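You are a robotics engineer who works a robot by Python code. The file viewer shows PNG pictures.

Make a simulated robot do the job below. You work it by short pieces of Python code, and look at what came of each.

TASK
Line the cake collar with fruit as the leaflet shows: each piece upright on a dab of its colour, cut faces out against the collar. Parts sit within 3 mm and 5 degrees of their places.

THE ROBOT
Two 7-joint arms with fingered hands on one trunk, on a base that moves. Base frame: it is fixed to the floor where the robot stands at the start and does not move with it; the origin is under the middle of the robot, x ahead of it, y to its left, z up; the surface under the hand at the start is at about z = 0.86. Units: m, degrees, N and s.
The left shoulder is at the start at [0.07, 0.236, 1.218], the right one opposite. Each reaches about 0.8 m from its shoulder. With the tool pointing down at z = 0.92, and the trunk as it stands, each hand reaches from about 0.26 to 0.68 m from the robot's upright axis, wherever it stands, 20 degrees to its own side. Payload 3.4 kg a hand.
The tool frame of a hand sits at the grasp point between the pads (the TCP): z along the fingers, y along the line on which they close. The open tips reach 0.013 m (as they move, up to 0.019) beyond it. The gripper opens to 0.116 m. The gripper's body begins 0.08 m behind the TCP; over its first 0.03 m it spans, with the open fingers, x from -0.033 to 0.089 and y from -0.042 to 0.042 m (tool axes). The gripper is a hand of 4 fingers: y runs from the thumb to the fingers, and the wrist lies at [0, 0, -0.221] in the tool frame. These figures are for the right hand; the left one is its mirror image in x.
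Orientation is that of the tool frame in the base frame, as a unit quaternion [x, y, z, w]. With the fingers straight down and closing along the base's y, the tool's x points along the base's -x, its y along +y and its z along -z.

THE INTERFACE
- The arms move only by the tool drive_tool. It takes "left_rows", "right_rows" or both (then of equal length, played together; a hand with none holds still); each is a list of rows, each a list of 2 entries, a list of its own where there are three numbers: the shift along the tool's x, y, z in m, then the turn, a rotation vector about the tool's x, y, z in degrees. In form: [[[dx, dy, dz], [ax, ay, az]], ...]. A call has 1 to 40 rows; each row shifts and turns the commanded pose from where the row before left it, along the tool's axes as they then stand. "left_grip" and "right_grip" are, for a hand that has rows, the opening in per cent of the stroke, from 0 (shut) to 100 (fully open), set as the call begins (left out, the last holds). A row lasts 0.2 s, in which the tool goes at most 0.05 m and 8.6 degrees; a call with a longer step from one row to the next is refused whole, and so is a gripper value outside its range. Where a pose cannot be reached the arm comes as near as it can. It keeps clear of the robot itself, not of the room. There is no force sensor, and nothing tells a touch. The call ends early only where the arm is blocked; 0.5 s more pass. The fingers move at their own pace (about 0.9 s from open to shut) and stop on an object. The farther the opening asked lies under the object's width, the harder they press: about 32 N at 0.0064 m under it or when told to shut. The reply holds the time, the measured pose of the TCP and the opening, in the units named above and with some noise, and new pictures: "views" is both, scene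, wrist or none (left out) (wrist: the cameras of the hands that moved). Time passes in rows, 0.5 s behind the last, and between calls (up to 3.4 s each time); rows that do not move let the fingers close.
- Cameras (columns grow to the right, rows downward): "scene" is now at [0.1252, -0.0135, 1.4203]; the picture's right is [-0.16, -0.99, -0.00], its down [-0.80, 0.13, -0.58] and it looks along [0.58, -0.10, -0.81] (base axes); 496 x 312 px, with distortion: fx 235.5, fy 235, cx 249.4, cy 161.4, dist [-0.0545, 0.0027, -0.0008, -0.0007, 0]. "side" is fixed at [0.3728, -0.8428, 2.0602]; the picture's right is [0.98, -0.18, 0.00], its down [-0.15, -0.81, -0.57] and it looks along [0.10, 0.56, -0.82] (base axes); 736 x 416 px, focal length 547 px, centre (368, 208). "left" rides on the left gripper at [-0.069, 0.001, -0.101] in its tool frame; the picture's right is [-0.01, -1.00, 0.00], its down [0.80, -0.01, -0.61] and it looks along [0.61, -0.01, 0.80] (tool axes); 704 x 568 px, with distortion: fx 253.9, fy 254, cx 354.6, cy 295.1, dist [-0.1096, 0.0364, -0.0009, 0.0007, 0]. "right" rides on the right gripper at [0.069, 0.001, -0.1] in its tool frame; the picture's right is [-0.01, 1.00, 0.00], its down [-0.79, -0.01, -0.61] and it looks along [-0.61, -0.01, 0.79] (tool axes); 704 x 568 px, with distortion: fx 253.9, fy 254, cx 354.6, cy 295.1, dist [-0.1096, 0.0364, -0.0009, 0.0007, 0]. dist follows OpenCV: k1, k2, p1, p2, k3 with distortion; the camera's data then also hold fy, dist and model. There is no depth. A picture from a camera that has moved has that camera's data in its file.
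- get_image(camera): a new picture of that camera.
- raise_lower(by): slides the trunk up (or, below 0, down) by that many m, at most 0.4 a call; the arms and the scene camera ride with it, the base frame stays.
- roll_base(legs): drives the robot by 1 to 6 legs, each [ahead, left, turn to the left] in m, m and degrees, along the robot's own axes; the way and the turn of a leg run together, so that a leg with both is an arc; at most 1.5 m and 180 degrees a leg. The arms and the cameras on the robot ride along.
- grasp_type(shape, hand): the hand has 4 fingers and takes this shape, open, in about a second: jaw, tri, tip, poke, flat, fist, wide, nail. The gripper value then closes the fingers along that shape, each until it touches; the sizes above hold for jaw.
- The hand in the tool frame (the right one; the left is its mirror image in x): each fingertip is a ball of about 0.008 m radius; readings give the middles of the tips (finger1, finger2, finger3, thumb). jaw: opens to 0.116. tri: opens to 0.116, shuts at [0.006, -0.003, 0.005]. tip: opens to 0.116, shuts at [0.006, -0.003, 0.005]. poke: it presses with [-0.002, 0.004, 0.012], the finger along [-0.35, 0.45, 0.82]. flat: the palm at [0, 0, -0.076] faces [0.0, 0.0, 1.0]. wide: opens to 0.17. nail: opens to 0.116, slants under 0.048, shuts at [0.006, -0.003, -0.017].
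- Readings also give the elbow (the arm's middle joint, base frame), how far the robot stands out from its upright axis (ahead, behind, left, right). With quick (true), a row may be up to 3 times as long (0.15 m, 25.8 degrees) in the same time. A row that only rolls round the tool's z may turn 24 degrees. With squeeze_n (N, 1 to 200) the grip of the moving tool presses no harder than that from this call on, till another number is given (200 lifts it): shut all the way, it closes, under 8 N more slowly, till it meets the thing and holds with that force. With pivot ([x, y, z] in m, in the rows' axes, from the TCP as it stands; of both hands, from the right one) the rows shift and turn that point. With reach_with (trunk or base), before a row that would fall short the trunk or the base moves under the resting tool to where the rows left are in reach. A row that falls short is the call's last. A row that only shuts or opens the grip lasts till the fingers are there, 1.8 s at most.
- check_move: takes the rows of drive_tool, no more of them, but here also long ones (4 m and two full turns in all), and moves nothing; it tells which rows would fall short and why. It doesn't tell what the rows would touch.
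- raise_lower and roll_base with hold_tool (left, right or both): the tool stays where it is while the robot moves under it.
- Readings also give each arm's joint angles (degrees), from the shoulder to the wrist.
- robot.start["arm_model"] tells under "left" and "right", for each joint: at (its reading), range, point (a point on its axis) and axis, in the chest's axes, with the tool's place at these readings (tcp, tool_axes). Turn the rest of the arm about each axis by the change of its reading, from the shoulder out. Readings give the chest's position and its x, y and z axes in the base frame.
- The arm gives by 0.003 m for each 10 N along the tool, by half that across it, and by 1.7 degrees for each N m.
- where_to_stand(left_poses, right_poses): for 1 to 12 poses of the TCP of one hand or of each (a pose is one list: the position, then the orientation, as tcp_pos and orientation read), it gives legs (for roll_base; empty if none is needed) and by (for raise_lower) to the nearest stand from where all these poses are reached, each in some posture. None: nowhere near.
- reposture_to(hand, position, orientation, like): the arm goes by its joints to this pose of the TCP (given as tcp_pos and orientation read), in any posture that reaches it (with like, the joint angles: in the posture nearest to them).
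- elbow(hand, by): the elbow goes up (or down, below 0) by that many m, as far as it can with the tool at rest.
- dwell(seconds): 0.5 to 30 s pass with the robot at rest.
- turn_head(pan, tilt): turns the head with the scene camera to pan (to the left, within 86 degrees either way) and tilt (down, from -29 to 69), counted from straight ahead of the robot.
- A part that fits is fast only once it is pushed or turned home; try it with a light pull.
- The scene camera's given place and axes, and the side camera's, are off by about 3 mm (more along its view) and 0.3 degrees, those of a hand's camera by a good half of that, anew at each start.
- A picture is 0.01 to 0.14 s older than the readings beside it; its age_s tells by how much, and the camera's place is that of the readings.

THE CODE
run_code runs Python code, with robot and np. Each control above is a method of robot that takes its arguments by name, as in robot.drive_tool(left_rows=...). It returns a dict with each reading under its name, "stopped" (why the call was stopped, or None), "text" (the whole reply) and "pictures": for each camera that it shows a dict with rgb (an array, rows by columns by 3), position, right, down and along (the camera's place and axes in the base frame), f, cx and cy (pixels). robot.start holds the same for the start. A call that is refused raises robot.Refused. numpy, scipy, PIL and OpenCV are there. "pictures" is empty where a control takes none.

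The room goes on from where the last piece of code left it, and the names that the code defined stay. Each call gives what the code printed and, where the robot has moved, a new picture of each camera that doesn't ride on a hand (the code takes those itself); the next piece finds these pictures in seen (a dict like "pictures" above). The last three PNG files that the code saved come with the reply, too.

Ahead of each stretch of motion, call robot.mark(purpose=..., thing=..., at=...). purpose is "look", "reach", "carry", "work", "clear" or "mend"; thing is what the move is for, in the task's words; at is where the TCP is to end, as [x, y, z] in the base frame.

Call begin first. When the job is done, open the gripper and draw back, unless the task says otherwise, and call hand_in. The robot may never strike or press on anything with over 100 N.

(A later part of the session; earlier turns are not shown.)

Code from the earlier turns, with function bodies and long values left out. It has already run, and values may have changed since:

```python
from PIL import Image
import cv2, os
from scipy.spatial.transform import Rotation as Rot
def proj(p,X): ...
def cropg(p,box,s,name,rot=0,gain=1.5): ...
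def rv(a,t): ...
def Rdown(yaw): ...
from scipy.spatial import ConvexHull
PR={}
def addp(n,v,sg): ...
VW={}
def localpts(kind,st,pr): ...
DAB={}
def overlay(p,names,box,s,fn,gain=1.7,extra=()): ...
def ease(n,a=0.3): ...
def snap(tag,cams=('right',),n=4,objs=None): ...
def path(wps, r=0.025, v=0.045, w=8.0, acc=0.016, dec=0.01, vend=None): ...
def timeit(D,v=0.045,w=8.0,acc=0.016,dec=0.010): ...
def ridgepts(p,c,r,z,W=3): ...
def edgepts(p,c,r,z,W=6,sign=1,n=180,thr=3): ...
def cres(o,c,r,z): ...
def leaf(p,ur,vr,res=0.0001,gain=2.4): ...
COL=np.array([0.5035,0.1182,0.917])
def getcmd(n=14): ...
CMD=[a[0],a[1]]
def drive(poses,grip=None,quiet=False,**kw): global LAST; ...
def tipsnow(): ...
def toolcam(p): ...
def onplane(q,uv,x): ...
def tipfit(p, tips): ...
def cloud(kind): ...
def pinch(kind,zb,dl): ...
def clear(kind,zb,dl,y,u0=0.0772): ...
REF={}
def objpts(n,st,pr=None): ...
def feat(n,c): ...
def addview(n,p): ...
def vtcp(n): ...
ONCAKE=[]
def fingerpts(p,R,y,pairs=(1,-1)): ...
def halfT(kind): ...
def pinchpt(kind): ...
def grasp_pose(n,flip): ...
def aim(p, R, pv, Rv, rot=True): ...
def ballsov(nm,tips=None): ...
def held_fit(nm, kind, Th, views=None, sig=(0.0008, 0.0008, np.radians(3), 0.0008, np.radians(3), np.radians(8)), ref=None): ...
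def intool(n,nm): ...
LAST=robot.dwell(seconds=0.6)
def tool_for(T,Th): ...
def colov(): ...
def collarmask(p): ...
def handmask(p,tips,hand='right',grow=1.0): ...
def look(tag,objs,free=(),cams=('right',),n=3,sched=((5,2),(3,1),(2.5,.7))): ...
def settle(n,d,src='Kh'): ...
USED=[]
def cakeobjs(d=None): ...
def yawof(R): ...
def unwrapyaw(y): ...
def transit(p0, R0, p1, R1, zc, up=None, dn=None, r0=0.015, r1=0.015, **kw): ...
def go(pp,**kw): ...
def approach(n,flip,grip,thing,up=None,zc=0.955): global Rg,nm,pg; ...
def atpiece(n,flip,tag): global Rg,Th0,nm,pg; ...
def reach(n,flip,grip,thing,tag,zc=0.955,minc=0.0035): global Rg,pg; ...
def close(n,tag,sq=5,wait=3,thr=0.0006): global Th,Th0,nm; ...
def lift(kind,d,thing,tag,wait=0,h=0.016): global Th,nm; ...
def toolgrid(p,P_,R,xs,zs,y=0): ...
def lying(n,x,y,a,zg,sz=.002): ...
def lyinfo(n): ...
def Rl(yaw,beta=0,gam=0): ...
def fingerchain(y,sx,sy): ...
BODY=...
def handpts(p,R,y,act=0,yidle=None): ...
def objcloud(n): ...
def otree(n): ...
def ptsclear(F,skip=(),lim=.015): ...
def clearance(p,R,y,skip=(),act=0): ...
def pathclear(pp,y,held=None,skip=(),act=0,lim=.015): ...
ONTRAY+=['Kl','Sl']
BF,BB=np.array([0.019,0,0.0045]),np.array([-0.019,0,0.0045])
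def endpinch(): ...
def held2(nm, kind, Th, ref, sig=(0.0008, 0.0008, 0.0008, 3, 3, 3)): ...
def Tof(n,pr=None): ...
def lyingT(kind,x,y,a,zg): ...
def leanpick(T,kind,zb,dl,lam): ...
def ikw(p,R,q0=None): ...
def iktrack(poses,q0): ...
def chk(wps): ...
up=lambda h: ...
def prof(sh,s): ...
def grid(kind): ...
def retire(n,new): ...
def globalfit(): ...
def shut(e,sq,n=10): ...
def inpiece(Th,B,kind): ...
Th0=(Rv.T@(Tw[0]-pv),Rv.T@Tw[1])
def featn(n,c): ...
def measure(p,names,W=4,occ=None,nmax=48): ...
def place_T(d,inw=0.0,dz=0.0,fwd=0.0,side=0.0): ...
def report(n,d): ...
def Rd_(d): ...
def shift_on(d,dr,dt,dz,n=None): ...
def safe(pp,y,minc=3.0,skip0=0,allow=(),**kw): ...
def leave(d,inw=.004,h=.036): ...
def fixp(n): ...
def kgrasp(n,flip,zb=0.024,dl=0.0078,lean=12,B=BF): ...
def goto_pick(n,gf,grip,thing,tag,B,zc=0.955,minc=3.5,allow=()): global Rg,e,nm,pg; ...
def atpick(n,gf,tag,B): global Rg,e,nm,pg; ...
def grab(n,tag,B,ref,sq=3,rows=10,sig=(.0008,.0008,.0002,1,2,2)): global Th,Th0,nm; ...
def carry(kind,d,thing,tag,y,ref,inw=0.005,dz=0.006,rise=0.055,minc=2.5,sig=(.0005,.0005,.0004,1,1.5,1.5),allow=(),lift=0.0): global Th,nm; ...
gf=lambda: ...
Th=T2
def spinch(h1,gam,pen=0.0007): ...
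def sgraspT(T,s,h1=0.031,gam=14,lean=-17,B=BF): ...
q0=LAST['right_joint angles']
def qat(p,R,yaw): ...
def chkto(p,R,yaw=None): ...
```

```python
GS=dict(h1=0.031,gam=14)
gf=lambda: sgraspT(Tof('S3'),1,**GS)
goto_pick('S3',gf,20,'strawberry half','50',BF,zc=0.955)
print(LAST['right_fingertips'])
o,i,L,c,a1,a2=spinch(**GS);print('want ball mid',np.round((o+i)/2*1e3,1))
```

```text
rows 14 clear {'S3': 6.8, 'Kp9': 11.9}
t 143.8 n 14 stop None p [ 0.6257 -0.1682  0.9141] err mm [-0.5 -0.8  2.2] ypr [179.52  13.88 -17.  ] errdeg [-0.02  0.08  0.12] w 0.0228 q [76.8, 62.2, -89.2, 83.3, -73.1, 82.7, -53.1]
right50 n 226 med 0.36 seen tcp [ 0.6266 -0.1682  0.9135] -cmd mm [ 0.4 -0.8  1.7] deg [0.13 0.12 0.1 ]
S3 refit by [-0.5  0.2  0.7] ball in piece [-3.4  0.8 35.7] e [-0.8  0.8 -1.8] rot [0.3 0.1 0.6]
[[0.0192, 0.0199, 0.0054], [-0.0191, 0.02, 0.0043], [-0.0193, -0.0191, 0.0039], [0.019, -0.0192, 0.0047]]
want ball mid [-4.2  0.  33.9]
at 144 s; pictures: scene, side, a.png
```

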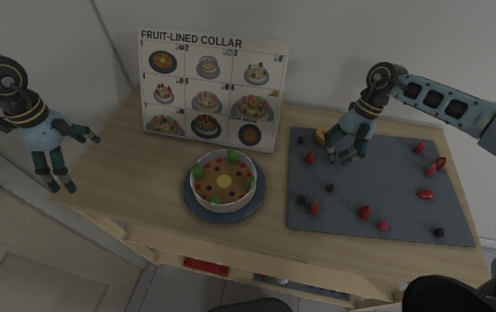

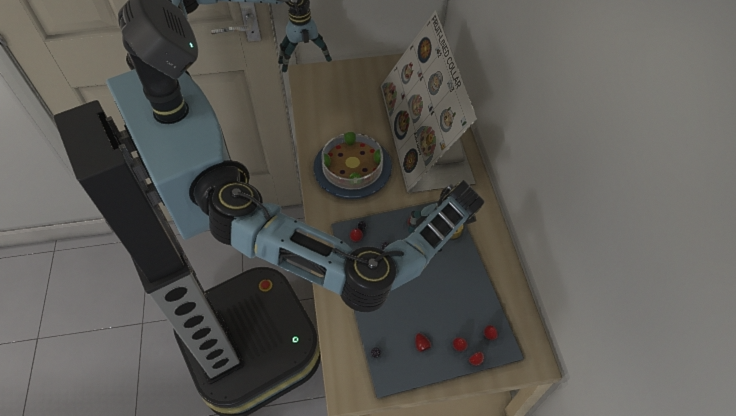

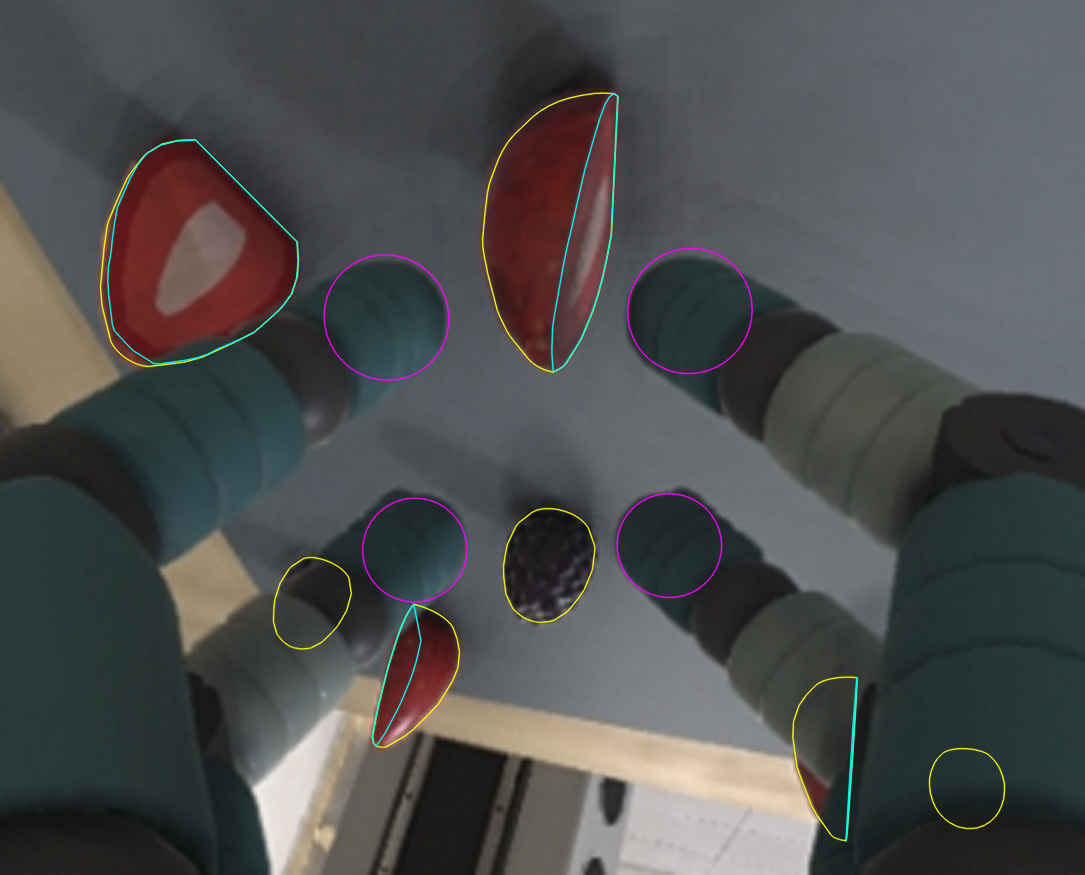

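```python
SREF=[halfT('S')-0.004,0,0.032]
grab('S3','51',BF,SREF,sq=3,rows=9,sig=(.001,.001,.0003,2,4,3))
```

```text
t 145.9 n 9 stop None p [ 0.6251 -0.1657  0.9112] err mm [-0.3  0.8  1.1] ypr [179.52  13.88 -17.  ] errdeg [-0.02  0.08  0.12] w 0.003 q [76.6, 62.1, -89.2, 83.5, -73.2, 82.4, -52.9]
[[0.0189, 0.0109, 0.0053], [-0.0184, 0.007, 0.004], [-0.0195, -0.0054, 0.0056], [0.0189, -0.0091, 0.0049]]
right51 n 123 med 0.37 seen tcp [ 0.6253 -0.1668  0.9119] -cmd mm [-0.  -0.2  1.9] deg [0.1  0.21 0.13]
held n 57 med 0.27 moved mm [0.  0.4 0. ] deg [-1.3 -0.2 -1.1] sd [0.2 0.3 0.3] [0.6 0.4 0.6]
ball in piece before [ 3.5 -0.4 33.9] now [ 3.5 -0.8 33.9] face at 8.2
at 146 s; pictures: scene, side, a.png
```

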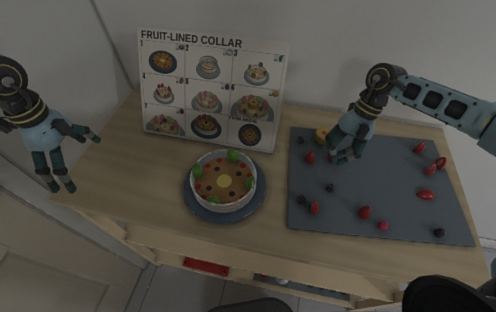

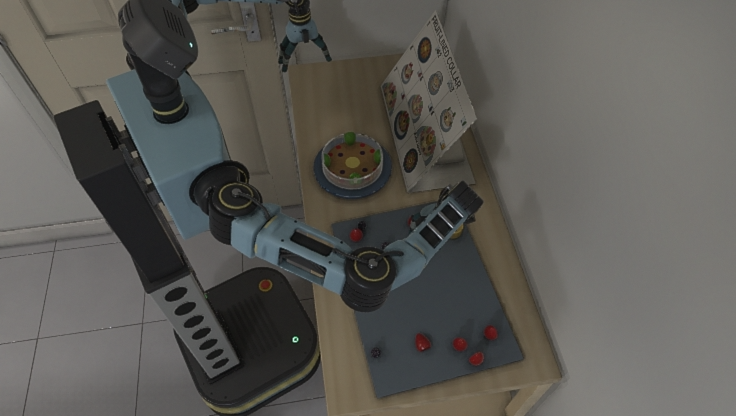

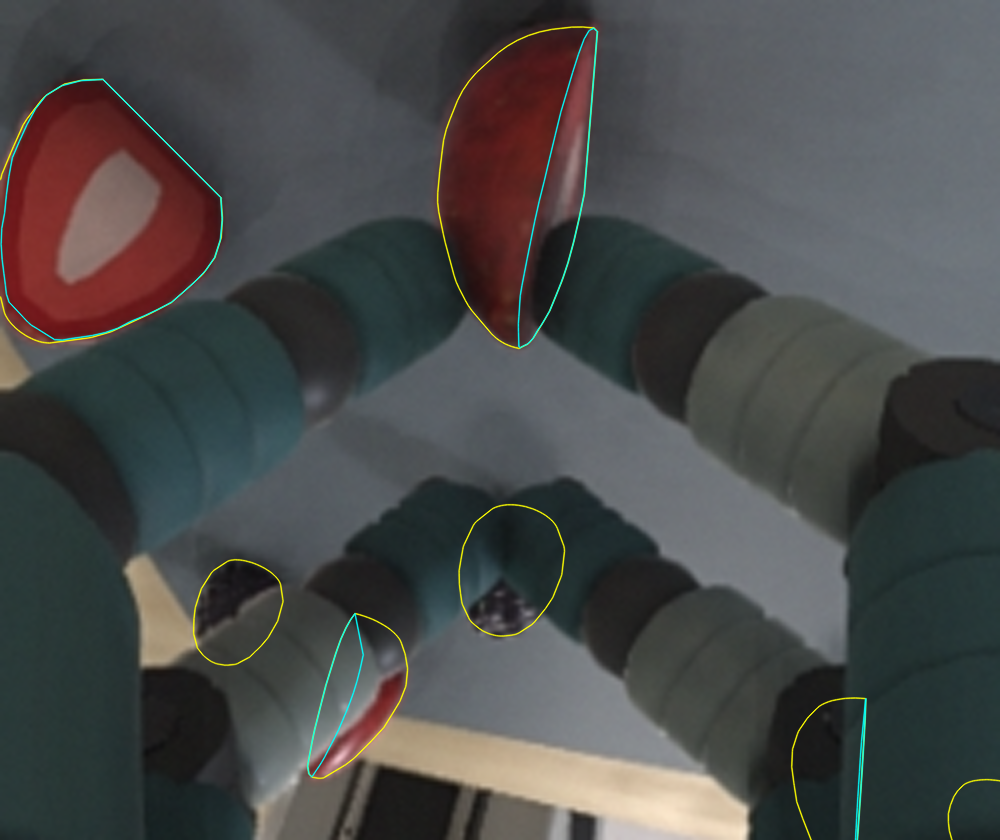

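```python
ph,Rh=tool_for(place_T('dS8',0,.0085),Th)
robot.mark(purpose='carry',thing='strawberry half',at=[float(x) for x in ph])
pp=path([tuple(CMD),(CMD[0]+up(.015),CMD[1])],acc=.008,dec=.02)
drive(pp);print(LAST['right_fingertips'])
nm=look('52',ONTRAY);T2=held2(nm,'S',Th,SREF,sig=(.001,.001,.002,3,4,3))
print(inpiece(Th,BF,'S'),inpiece(T2,BF,'S'))
overlay(VW[nm],ONTRAY+['Sg'],(280,160,440,290),6,'a.png',gain=1.9)
```

```text
t 147.0 n 3 stop None p [ 0.6253 -0.1662  0.927 ] err mm [-0.1  0.3  1.9] ypr [179.41  13.86 -17.01] errdeg [-0.04  0.1   0.  ] w 0.0033 q [77.9, 63.0, -88.4, 84.7, -72.9, 84.1, -51.9]
[[0.0189, 0.0109, 0.0053], [-0.0184, 0.007, 0.004], [-0.0195, -0.0056, 0.0044], [0.0189, -0.0091, 0.0049]]
right52 n 156 med 0.37 seen tcp [ 0.6249 -0.167   0.9266] -cmd mm [-0.5 -0.4  1.5] deg [0.08 0.08 0.06]
held n 58 med 0.17 moved mm [0.1 0.6 0.3] deg [ 0.2 -0.1 -0.3] sd [0.3 0.6 0.7] [0.8 0.4 0.5]
[-4.7 -0.8 33.9] [-4.7 -1.4 33.6]
at 147 s; pictures: scene, side, a.png
```

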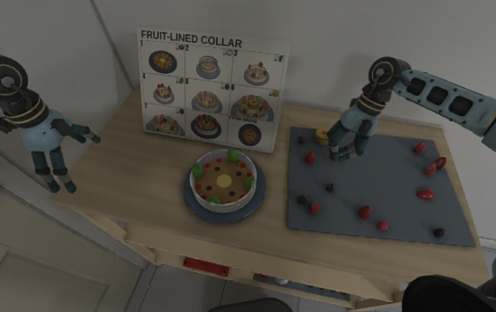

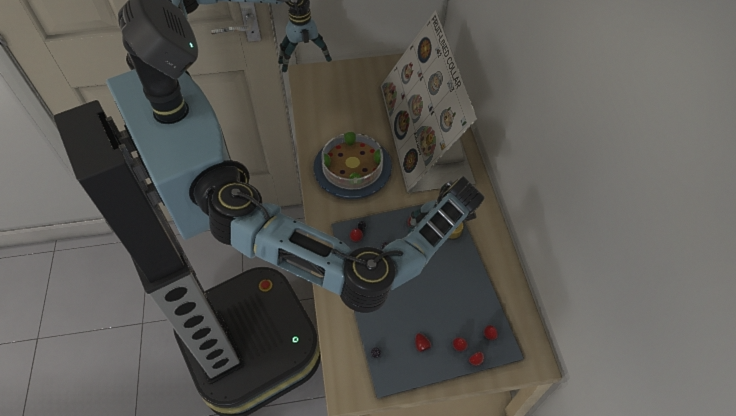

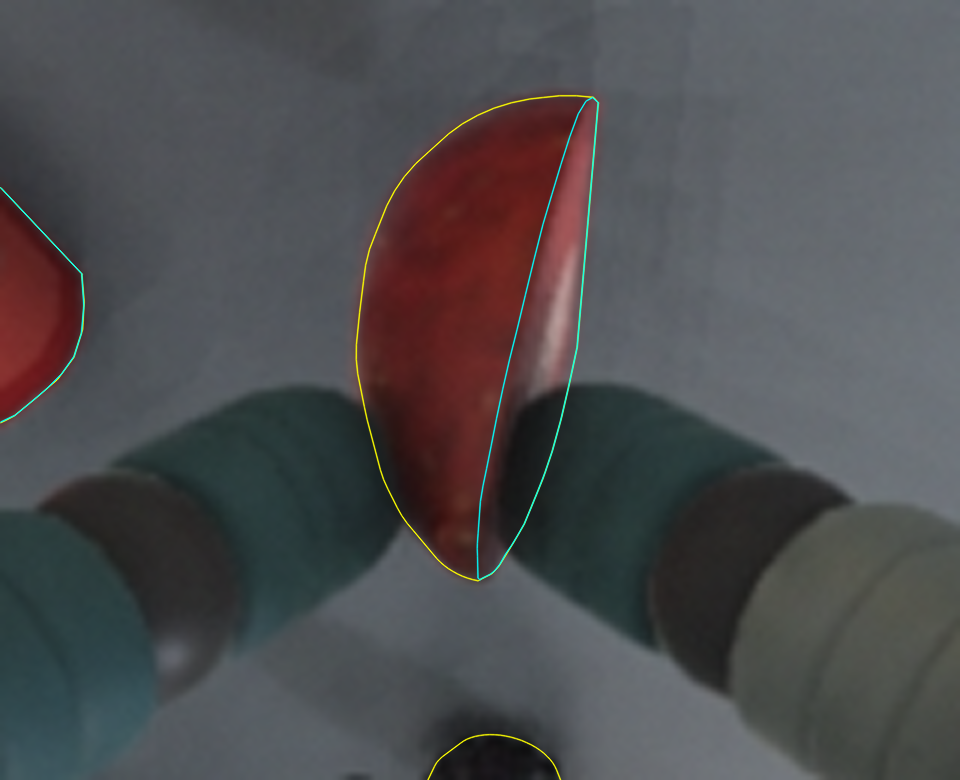

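```python
SSIG=(.0005,.0003,.0004,1.5,2,2)
carry('S','dS8','strawberry half','53',0.011,SREF,inw=0.0012,dz=0.0102,rise=0.056,minc=2.0,sig=SSIG,allow={'collar':1.5}.items())
```

```text
rows 15 clear {'*collar': 2.4, 'collar': 2.7, '*Kp9': 7.1, '*sponge': 10.0, '*tray': 14.7}
t 150.5 n 15 stop None p [0.449  0.0665 0.9407] err mm [0.2 1.  1.1] ypr [147.3   13.63 -15.77] errdeg [-0.48  0.27  0.32] w 0.003 q [80.9, 42.4, -94.1, 120.5, -98.2, 63.9, 39.5]
[[0.0189, 0.0109, 0.0053], [-0.0184, 0.007, 0.004], [-0.0195, -0.0056, 0.0044], [0.0189, -0.0091, 0.0049]]
right53 n 442 med 0.16 seen tcp [0.4487 0.0661 0.9409] -cmd mm [-0.1  0.7  1.3] deg [-0.44  0.13  0.24]
held n 34 med 0.51 moved mm [ 0.   0.4 -0.5] deg [ 2.  -0.8  0.7] sd [0.2 0.2 0.3] [0.7 0.8 1.9]
Sg at dS8 radial/tangent/up mm [-1.   1.1 11. ] deg [ 2.1 -1.2  1. ]
at 150 s; pictures: scene, side, a.png
```

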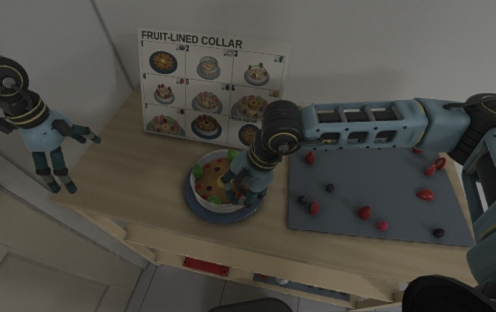

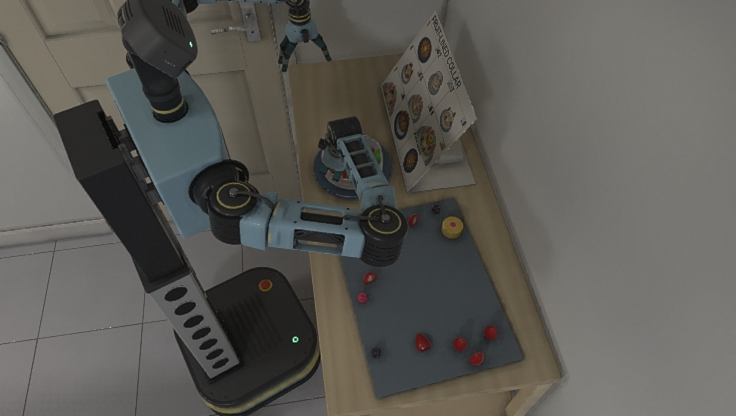

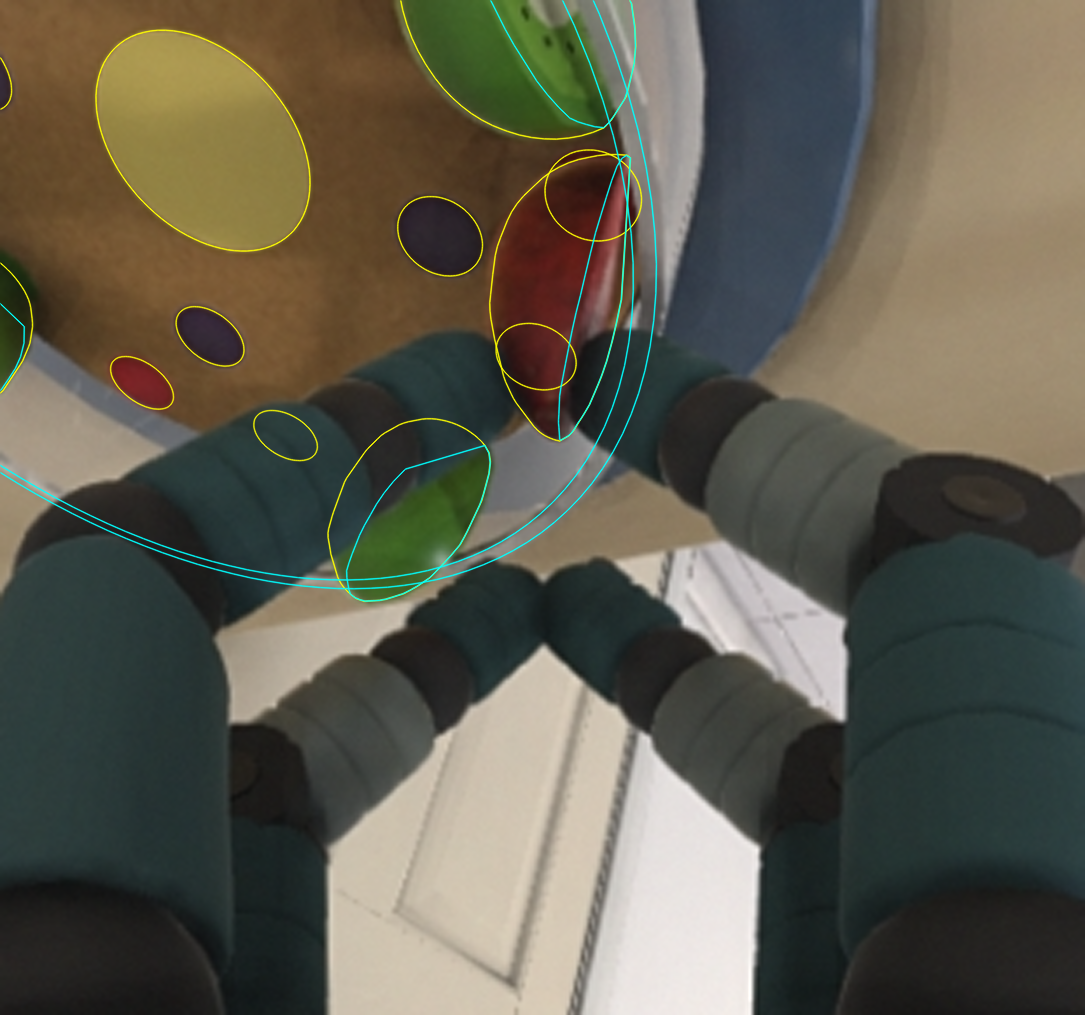

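```python
def cmp(a,b,box=(320,160,400,265),s=7,Tl=None,kind='S',g=2.2):
    ims=[]
    for v in (a,b):
        im=np.array(cropg(VW[v],box,s,'t.png',gain=g))
        if Tl is not None:
            X=localpts(kind,grid(kind),PR)@Tl[1].T+Tl[0];uv=proj(toolcam(VW[v]),X);uv=uv[ConvexHull(uv).vertices]
            z=((uv-np.array(box[:2])+.5)*s-.5);cv2.polylines(im,[np.round(z*8).astype(np.int32)],True,(255,255,0),1,cv2.LINE_AA,3)
        ims.append(im)
    Image.fromarray(np.hstack(ims)).save('a.png')
Tcake=Th
cmp('right52','right53',Tl=T2)
```

```text
at 150 s; pictures: t.png, a.png
```

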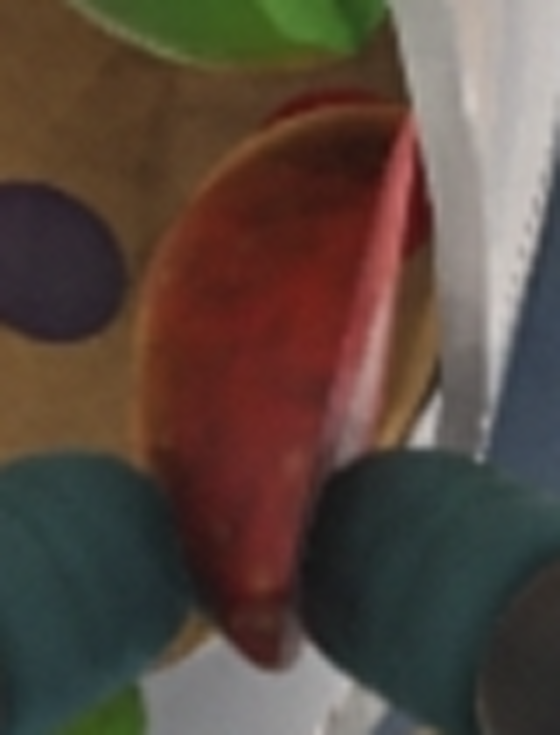

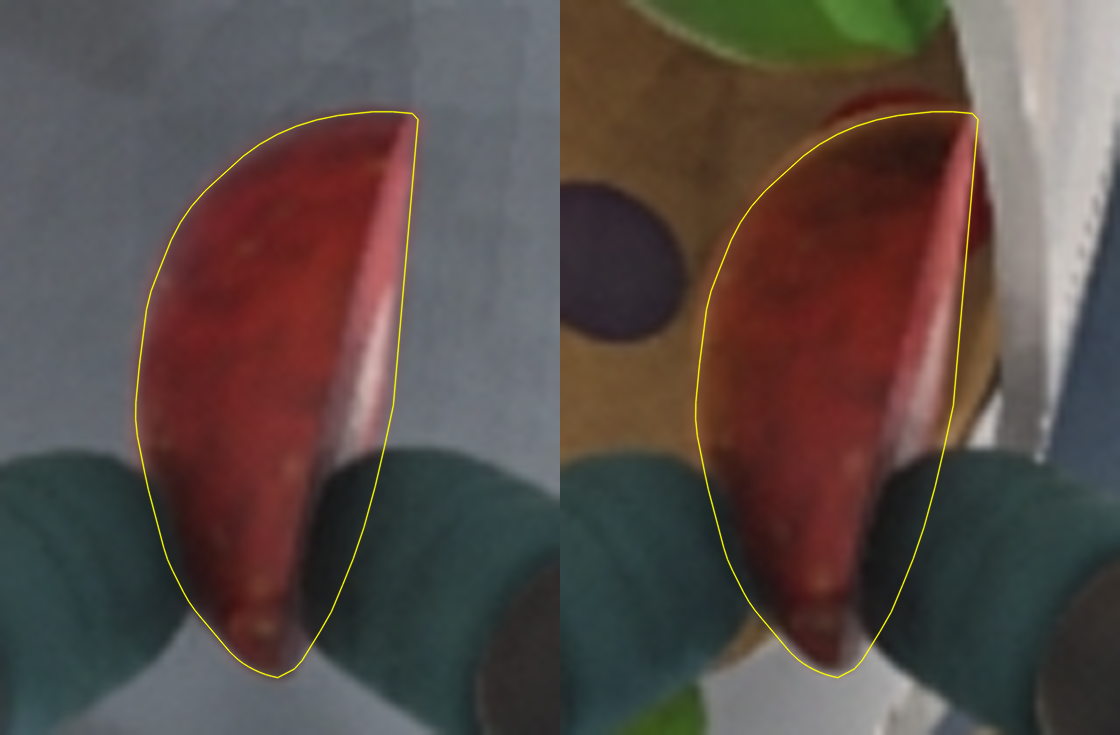

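```python
def rep(nm,Tl,d):
    pv,Rv=vtcp(nm);t,R=pv+Rv@Tl[0],Rv@Tl[1];T=place_T(d);a=Rot.from_matrix(T[1].T@R).as_rotvec(degrees=True)
    e0=T[1].T@(t-T[0]);ec=T[1].T@(t+R@[0.002,0,.0165]-T[0])-[.002,0,.0165]
    print('foot',np.round(e0*1e3,1),'middle',np.round(ec*1e3,1),'deg',np.round(a,1));return ec,a
for Tl in (Th0,T2,Tcake): rep('right53',Tl,'dS8')
pv,Rv=vtcp('right53')
for t in LAST['right_fingertips']:
    X=pv+Rv@np.array(t);print('ball r',round(np.linalg.norm(X[:2]-COL[:2])*1e3,1),'over rim',round((X[2]-COL[2])*1e3,1))
```

```text
foot [-1.5 -0.1 11.5] middle [-1.6 -0.5 11.5] deg [ 1.4 -0.3  1.3]
foot [-1.3  0.3 11.8] middle [-1.5  0.2 11.8] deg [ 0.3 -0.6 -0. ]
foot [-1.   1.1 11. ] middle [-1.3  0.5 11. ] deg [ 2.1 -1.2  1. ]
ball r 81.1 over rim 11.3
ball r 88.6 over rim 23.3
ball r 78.3 over rim 26.2
ball r 61.8 over rim 16.5
at 150 s; pictures: none, as the robot has not moved
```

```python
Th=(Th0[0]*.5+T2[0]*.5,T2[1])
p1=CMD[0]+Rd_('dS8')@np.array([1.2,0,-3.2])/1e3
drive(path([tuple(CMD),(p1,CMD[1])],acc=.004,dec=.003))
nm=look('54',cakeobjs('dS8'));rep(nm,Th,'dS8')
def balls(nm):
    pv,Rv=vtcp(nm);print('balls r/over rim',[(round(float(np.linalg.norm(X[:2]-COL[:2])*1e3),1),round(float((X[2]-COL[2])*1e3),1)) for X in pv+np.array(LAST['right_fingertips'])@Rv.T])
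balls(nm);cmp('right52',nm,Tl=T2)
```

```text
t 151.1 n 2 stop None p [0.4485 0.0658 0.9369] err mm [0.4 1.3 0.5] ypr [147.3   13.67 -15.66] errdeg [-0.51  0.16  0.3 ] w 0.003 q [80.6, 42.4, -94.4, 120.6, -98.8, 63.6, 39.7]
right54 n 434 med 0.18 seen tcp [0.4477 0.0658 0.9377] -cmd mm [-0.5  1.4  1.3] deg [-0.37  0.1   0.23]
foot [-0.7 -0.6  8.4] middle [-0.8 -0.7  8.4] deg [ 0.3 -0.5 -0. ]
balls r/over rim [(82.9, 9.2), (89.6, 20.1), (79.4, 23.0), (62.6, 13.3)]
at 151 s; pictures: scene, side, t.png, a.png
```

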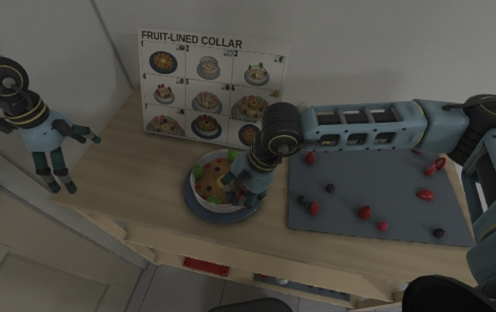

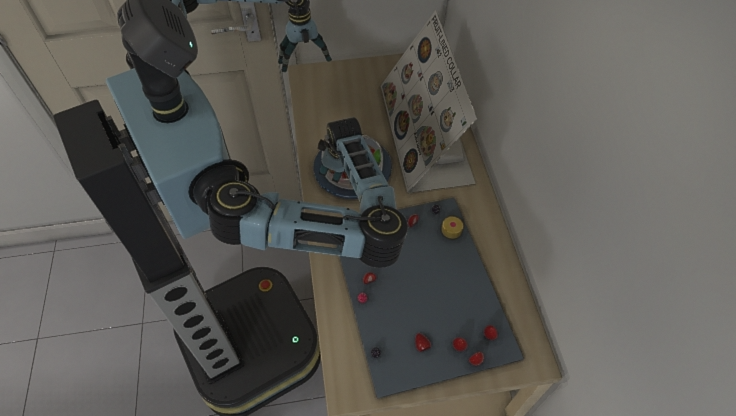

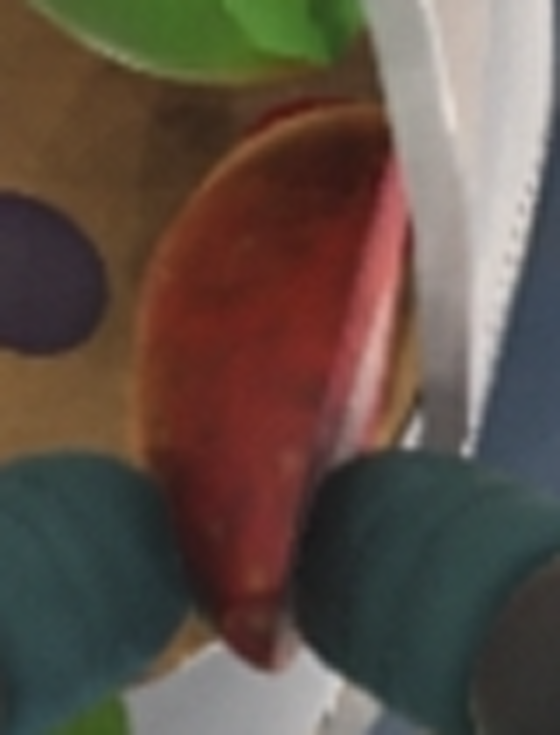

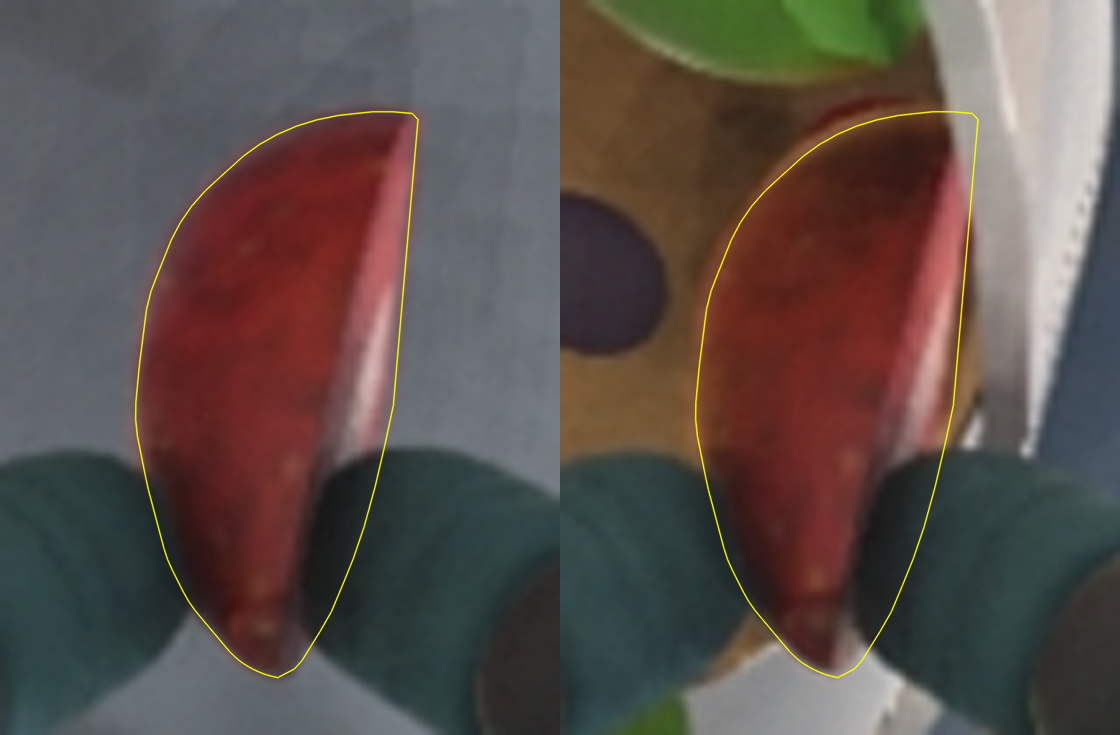

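```python
robot.mark(purpose='clear',thing='strawberry half',at=[float(x) for x in CMD[0]+up(.03)])
drive([tuple(CMD)],grip=14,squeeze_n=200);print(LAST['right_fingertips'])
def settle2(kind,d,nm0,Tl):
    pv,Rv=vtcp(nm0);t,R=pv+Rv@Tl[0],Rv@Tl[1];nn=kind+'p'+d[2:];REF[nn]=np.zeros(3)
    addp(nn,[t[0],t[1],np.arctan2(R[1,0],R[0,0]),PR['cake'][2]-.0002,0,0],[.003,.003,.1,.0002,.002,.002]);ONCAKE.append(nn);USED.append(d);return nn
nn=settle2('S','dS8','right54',Th)
nm=look('55',cakeobjs(),free=[nn]);report(nn,'dS8')
overlay(VW[nm],cakeobjs(),(280,130,440,290),6,'a.png',gain=2.1)
snap('55',('left',),objs=cakeobjs());overlay(VW['left55'],cakeobjs(),(275,330,465,450),5,'b.png',gain=1.9)
```

```text
t 152.5 n 1 stop None p [0.4475 0.0657 0.9375] err mm [-0.6  1.2  1.1] ypr [147.3   13.67 -15.66] errdeg [-0.51  0.16  0.3 ] w 0.0161 q [80.5, 42.4, -94.4, 120.6, -98.9, 63.5, 39.7]
[[0.0186, 0.0191, 0.0051], [-0.0187, 0.0161, 0.005], [-0.0199, -0.0158, 0.0056], [0.0189, -0.0158, 0.0042]]
right55 n 461 med 0.19 seen tcp [0.4474 0.0657 0.9366] -cmd mm [-0.7  1.2  0.2] deg [-0.36  0.11  0.23]
Sp8 at dS8 radial/tangent/up mm [ 0.3 -0.3  0. ] deg [ 0.  -0.  -0.8]
at 153 s; pictures: scene, side, a.png, b.png
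```

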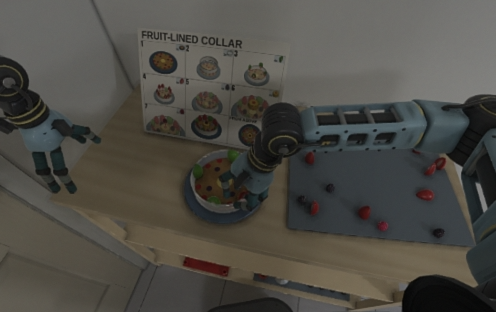

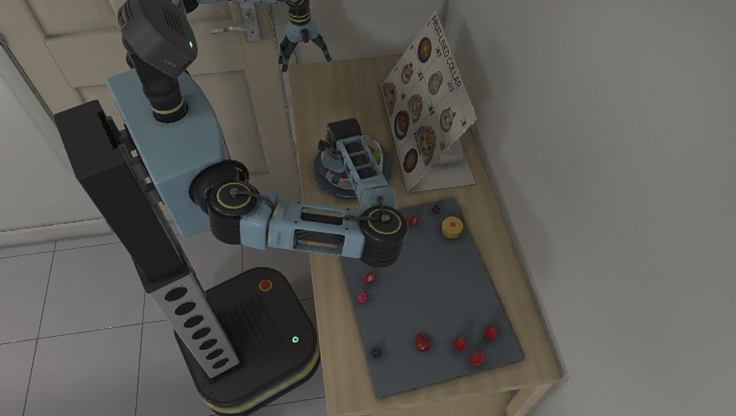

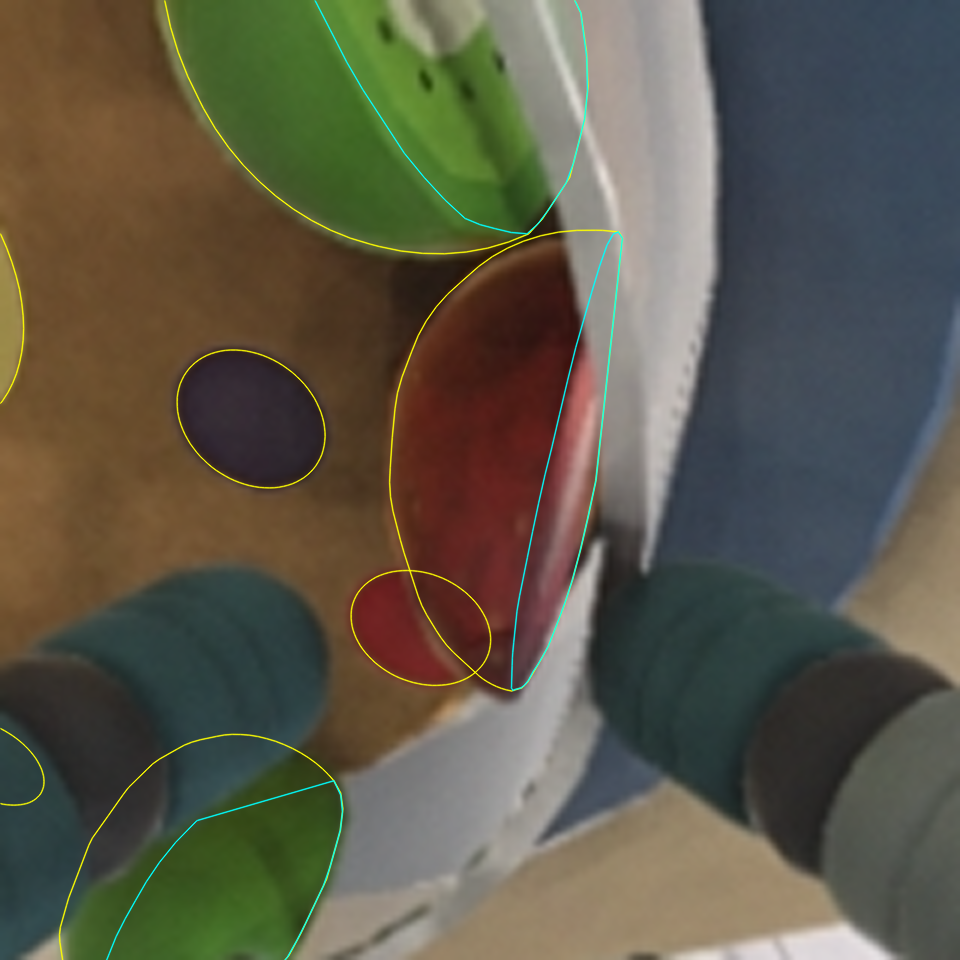

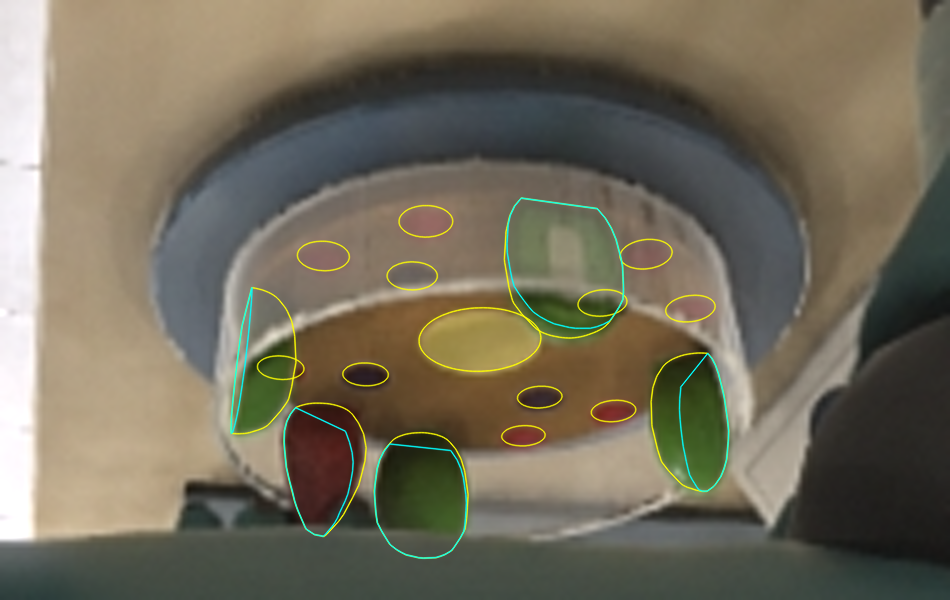

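```python
def spick(n,s,tag,B=BF,lean=-17,zc=0.972,allow={}):
    global gf
    gf=lambda: sgraspT(Tof(n),s,lean=lean,B=B,**GS)
    last=ONCAKE[-1]
    goto_pick(n,gf,20,'strawberry half',tag,B,zc=zc,allow=dict({'collar':-1.5,last:1.5},**allow).items())
    print(LAST['right_fingertips'])
spick('S4',1,'56')
snap('56',('left',),objs=cakeobjs());overlay(VW['left56'],cakeobjs(),(275,330,465,450),5,'b.png',gain=1.9,extra=colov())
```

```text
rows 14 clear {'collar': 3.4, 'Sp8': 6.1, 'S4': 6.8}
t 155.8 n 14 stop None p [ 0.4691 -0.2484  0.913 ] err mm [-1.   0.4  1.1] ypr [-166.78   13.82  -17.08] errdeg [-0.11  0.14  0.09] w 0.0227 q [70.8, 93.1, -90.6, 121.8, -78.3, 79.2, -59.8]
right56 n 180 med 0.43 seen tcp [ 0.4696 -0.2492  0.9131] -cmd mm [-0.5 -0.4  1.2] deg [0.01 0.1  0.07]
S4 refit by [-0.1 -0.1 -0.6] ball in piece [-4.  -0.6 35.1] e [ 0.5  0.3 -1.2] rot [-0.1 -0.2 -0.6]
[[0.0191, 0.0202, 0.0048], [-0.0184, 0.0204, 0.0048], [-0.0191, -0.0202, 0.0057], [0.0189, -0.02, 0.0057]]
at 156 s; pictures: scene, side, a.png, b.png
```

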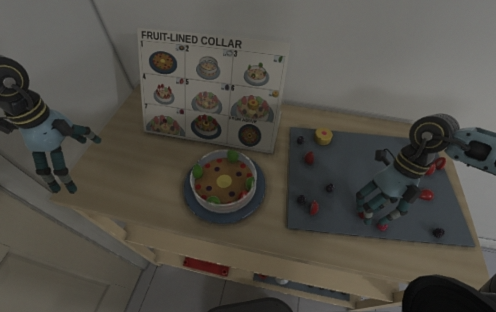

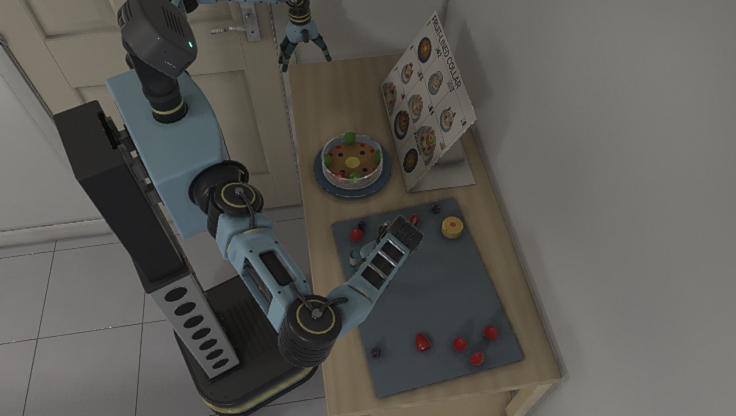

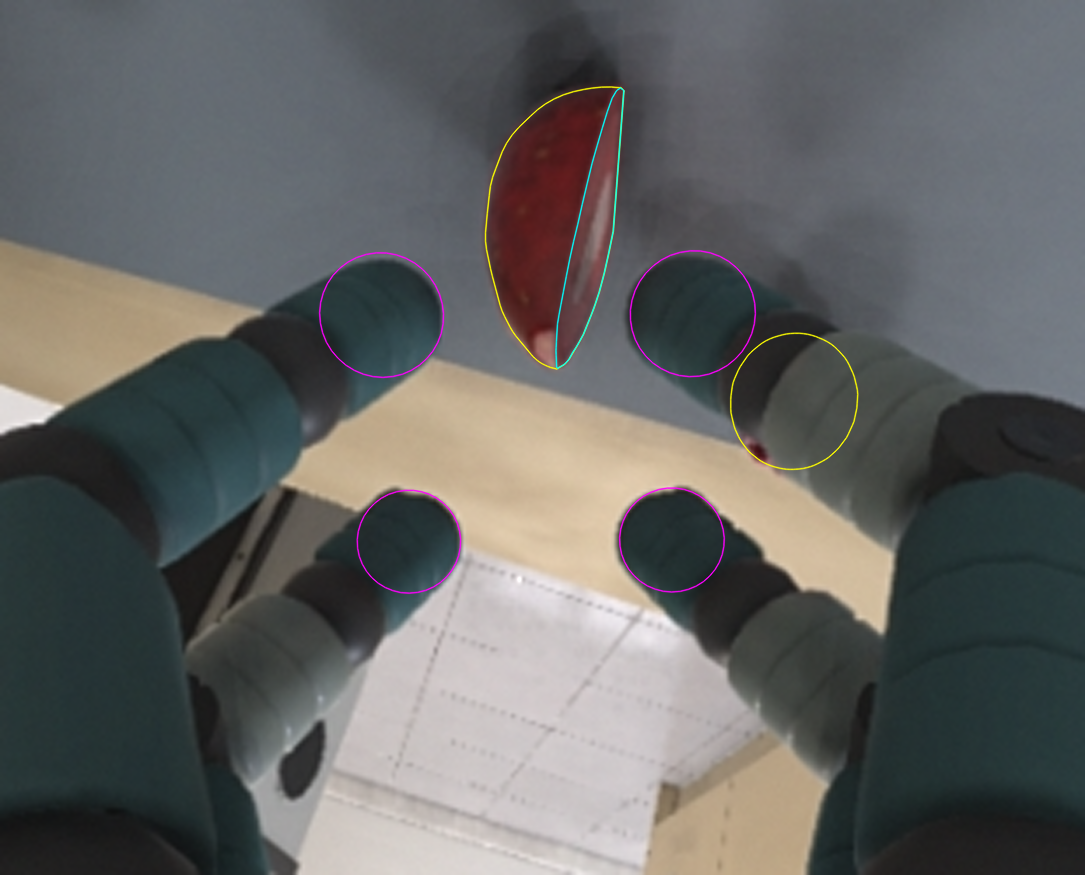

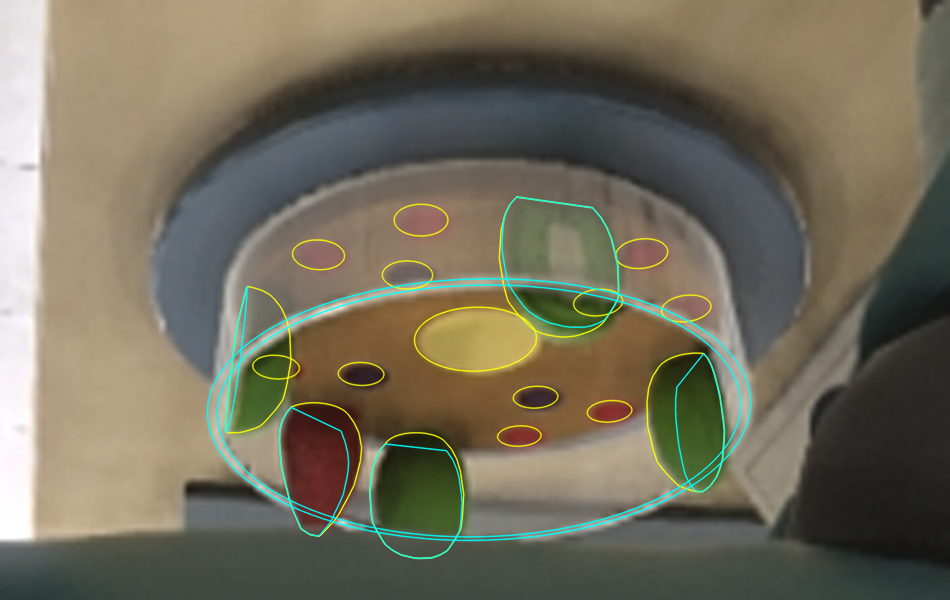

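```python
def sgrab(n,tag,B=BF):
    global Th,nm_t,Tfit
    grab(n,tag,B,SREF,sq=3,rows=9,sig=(.001,.0004,.0002,1,4,3));nm_t=nm;Tfit=Th
sgrab('S4','57')
```

```text
t 157.6 n 9 stop None p [ 0.4695 -0.2488  0.9116] err mm [-1.1 -0.3  0.9] ypr [-166.78   13.82  -17.08] errdeg [-0.11  0.14  0.09] w 0.0032 q [70.6, 93.0, -90.7, 121.7, -78.5, 78.9, -59.8]
[[0.0199, 0.0104, 0.0049], [-0.0189, 0.0063, 0.0037], [-0.0196, -0.0073, 0.0045], [0.0198, -0.0097, 0.0051]]
right57 n 131 med 0.42 seen tcp [ 0.4694 -0.2491  0.9115] -cmd mm [-1.2 -0.6  0.8] deg [-0.07  0.08  0.03]
held n 49 med 0.15 moved mm [ 0.5 -0.1 -0. ] deg [-0.2  1.3 -2.3] sd [0.2 0.2 0.2] [0.6 0.4 0.8]
ball in piece before [ 4.1 -0.7 33.5] now [ 3.5 -0.6 33.5] face at 8.2
at 158 s; pictures: scene, side, a.png
```

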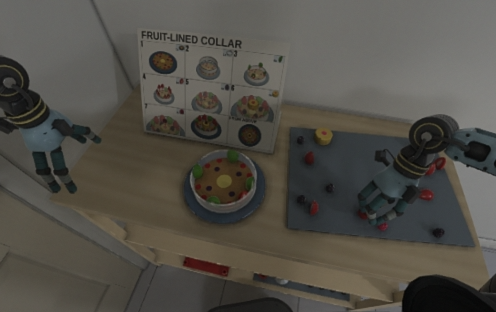

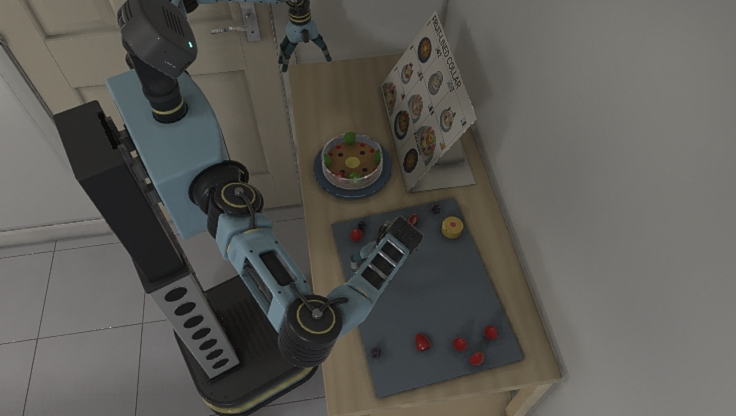

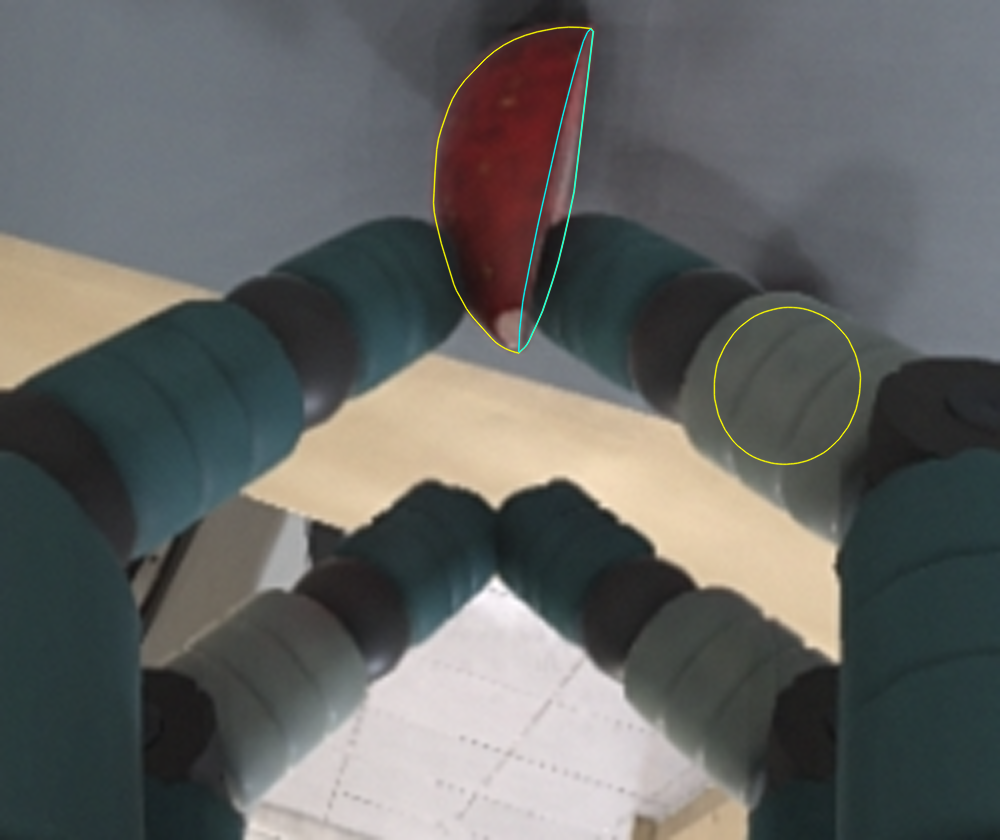

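```python
def scarry(d,tag,B=BF,inw=0.0005,gap=0.0086,allow={}):
    global nm,ph,Rh
    ph,Rh=tool_for(place_T(d,inw,0),Th)
    zb=min((ph+Rh@(B+[0,sy*.0112,0]))[2] for sy in(1,-1));dz=COL[2]+gap-zb;ph=ph+up(dz);print('dz',round(dz*1e3,1))
    pp=transit(*CMD,ph,Rh,ph[2]-dz+.056,r0=.02,r1=.012,acc=.010,dec=.005)
    safe(pp,.011,2.5,held=('S',Th),act=int(np.sign(B[0])),allow=dict({'*tray':-1,'collar':0.0,'*collar':.8},**allow).items())
    robot.mark(purpose='carry',thing='strawberry half',at=[float(x) for x in ph])
    go(pp);print(LAST['right_fingertips'])
    nm=look(tag,cakeobjs(d));rep(nm,Th,d);balls(nm);cmp(nm_t,nm,Tl=Th,box=(320,160,400,265) if B[0]>0 else (315,215,395,320))
scarry('dS10','58')
```

```text
dz 8.3
rows 16 clear {'collar': 0.6, '*tray': 0.8, '*collar': 1.4, '*Kp9': 6.1, 'Kp9': 6.9, '*sponge': 8.1, '*table': 8.3}
t 161.6 n 16 stop None p [0.5222 0.0415 0.9383] err mm [-0.  -0.4  0.6] ypr [-150.85   12.37  -16.9 ] errdeg [-0.17 -0.08  0.04] w 0.0032 q [81.7, 30.1, -91.4, 85.9, -76.1, 86.8, -45.9]
[[0.0199, 0.0104, 0.0049], [-0.0189, 0.0063, 0.0037], [-0.0196, -0.0073, 0.0045], [0.0193, -0.0102, 0.0039]]
right58 n 411 med 0.19 seen tcp [0.5224 0.0419 0.9391] -cmd mm [ 0.1 -0.   1.4] deg [-0.24 -0.07  0.03]
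foot [-0.3  0.1  9.7] middle [-0.3  0.1  9.7] deg [-0.  -0.2  0. ]
balls r/over rim [(82.3, 9.6), (90.3, 22.7), (79.0, 25.1), (62.5, 15.1)]
at 162 s; pictures: scene, side, t.png, a.png
```

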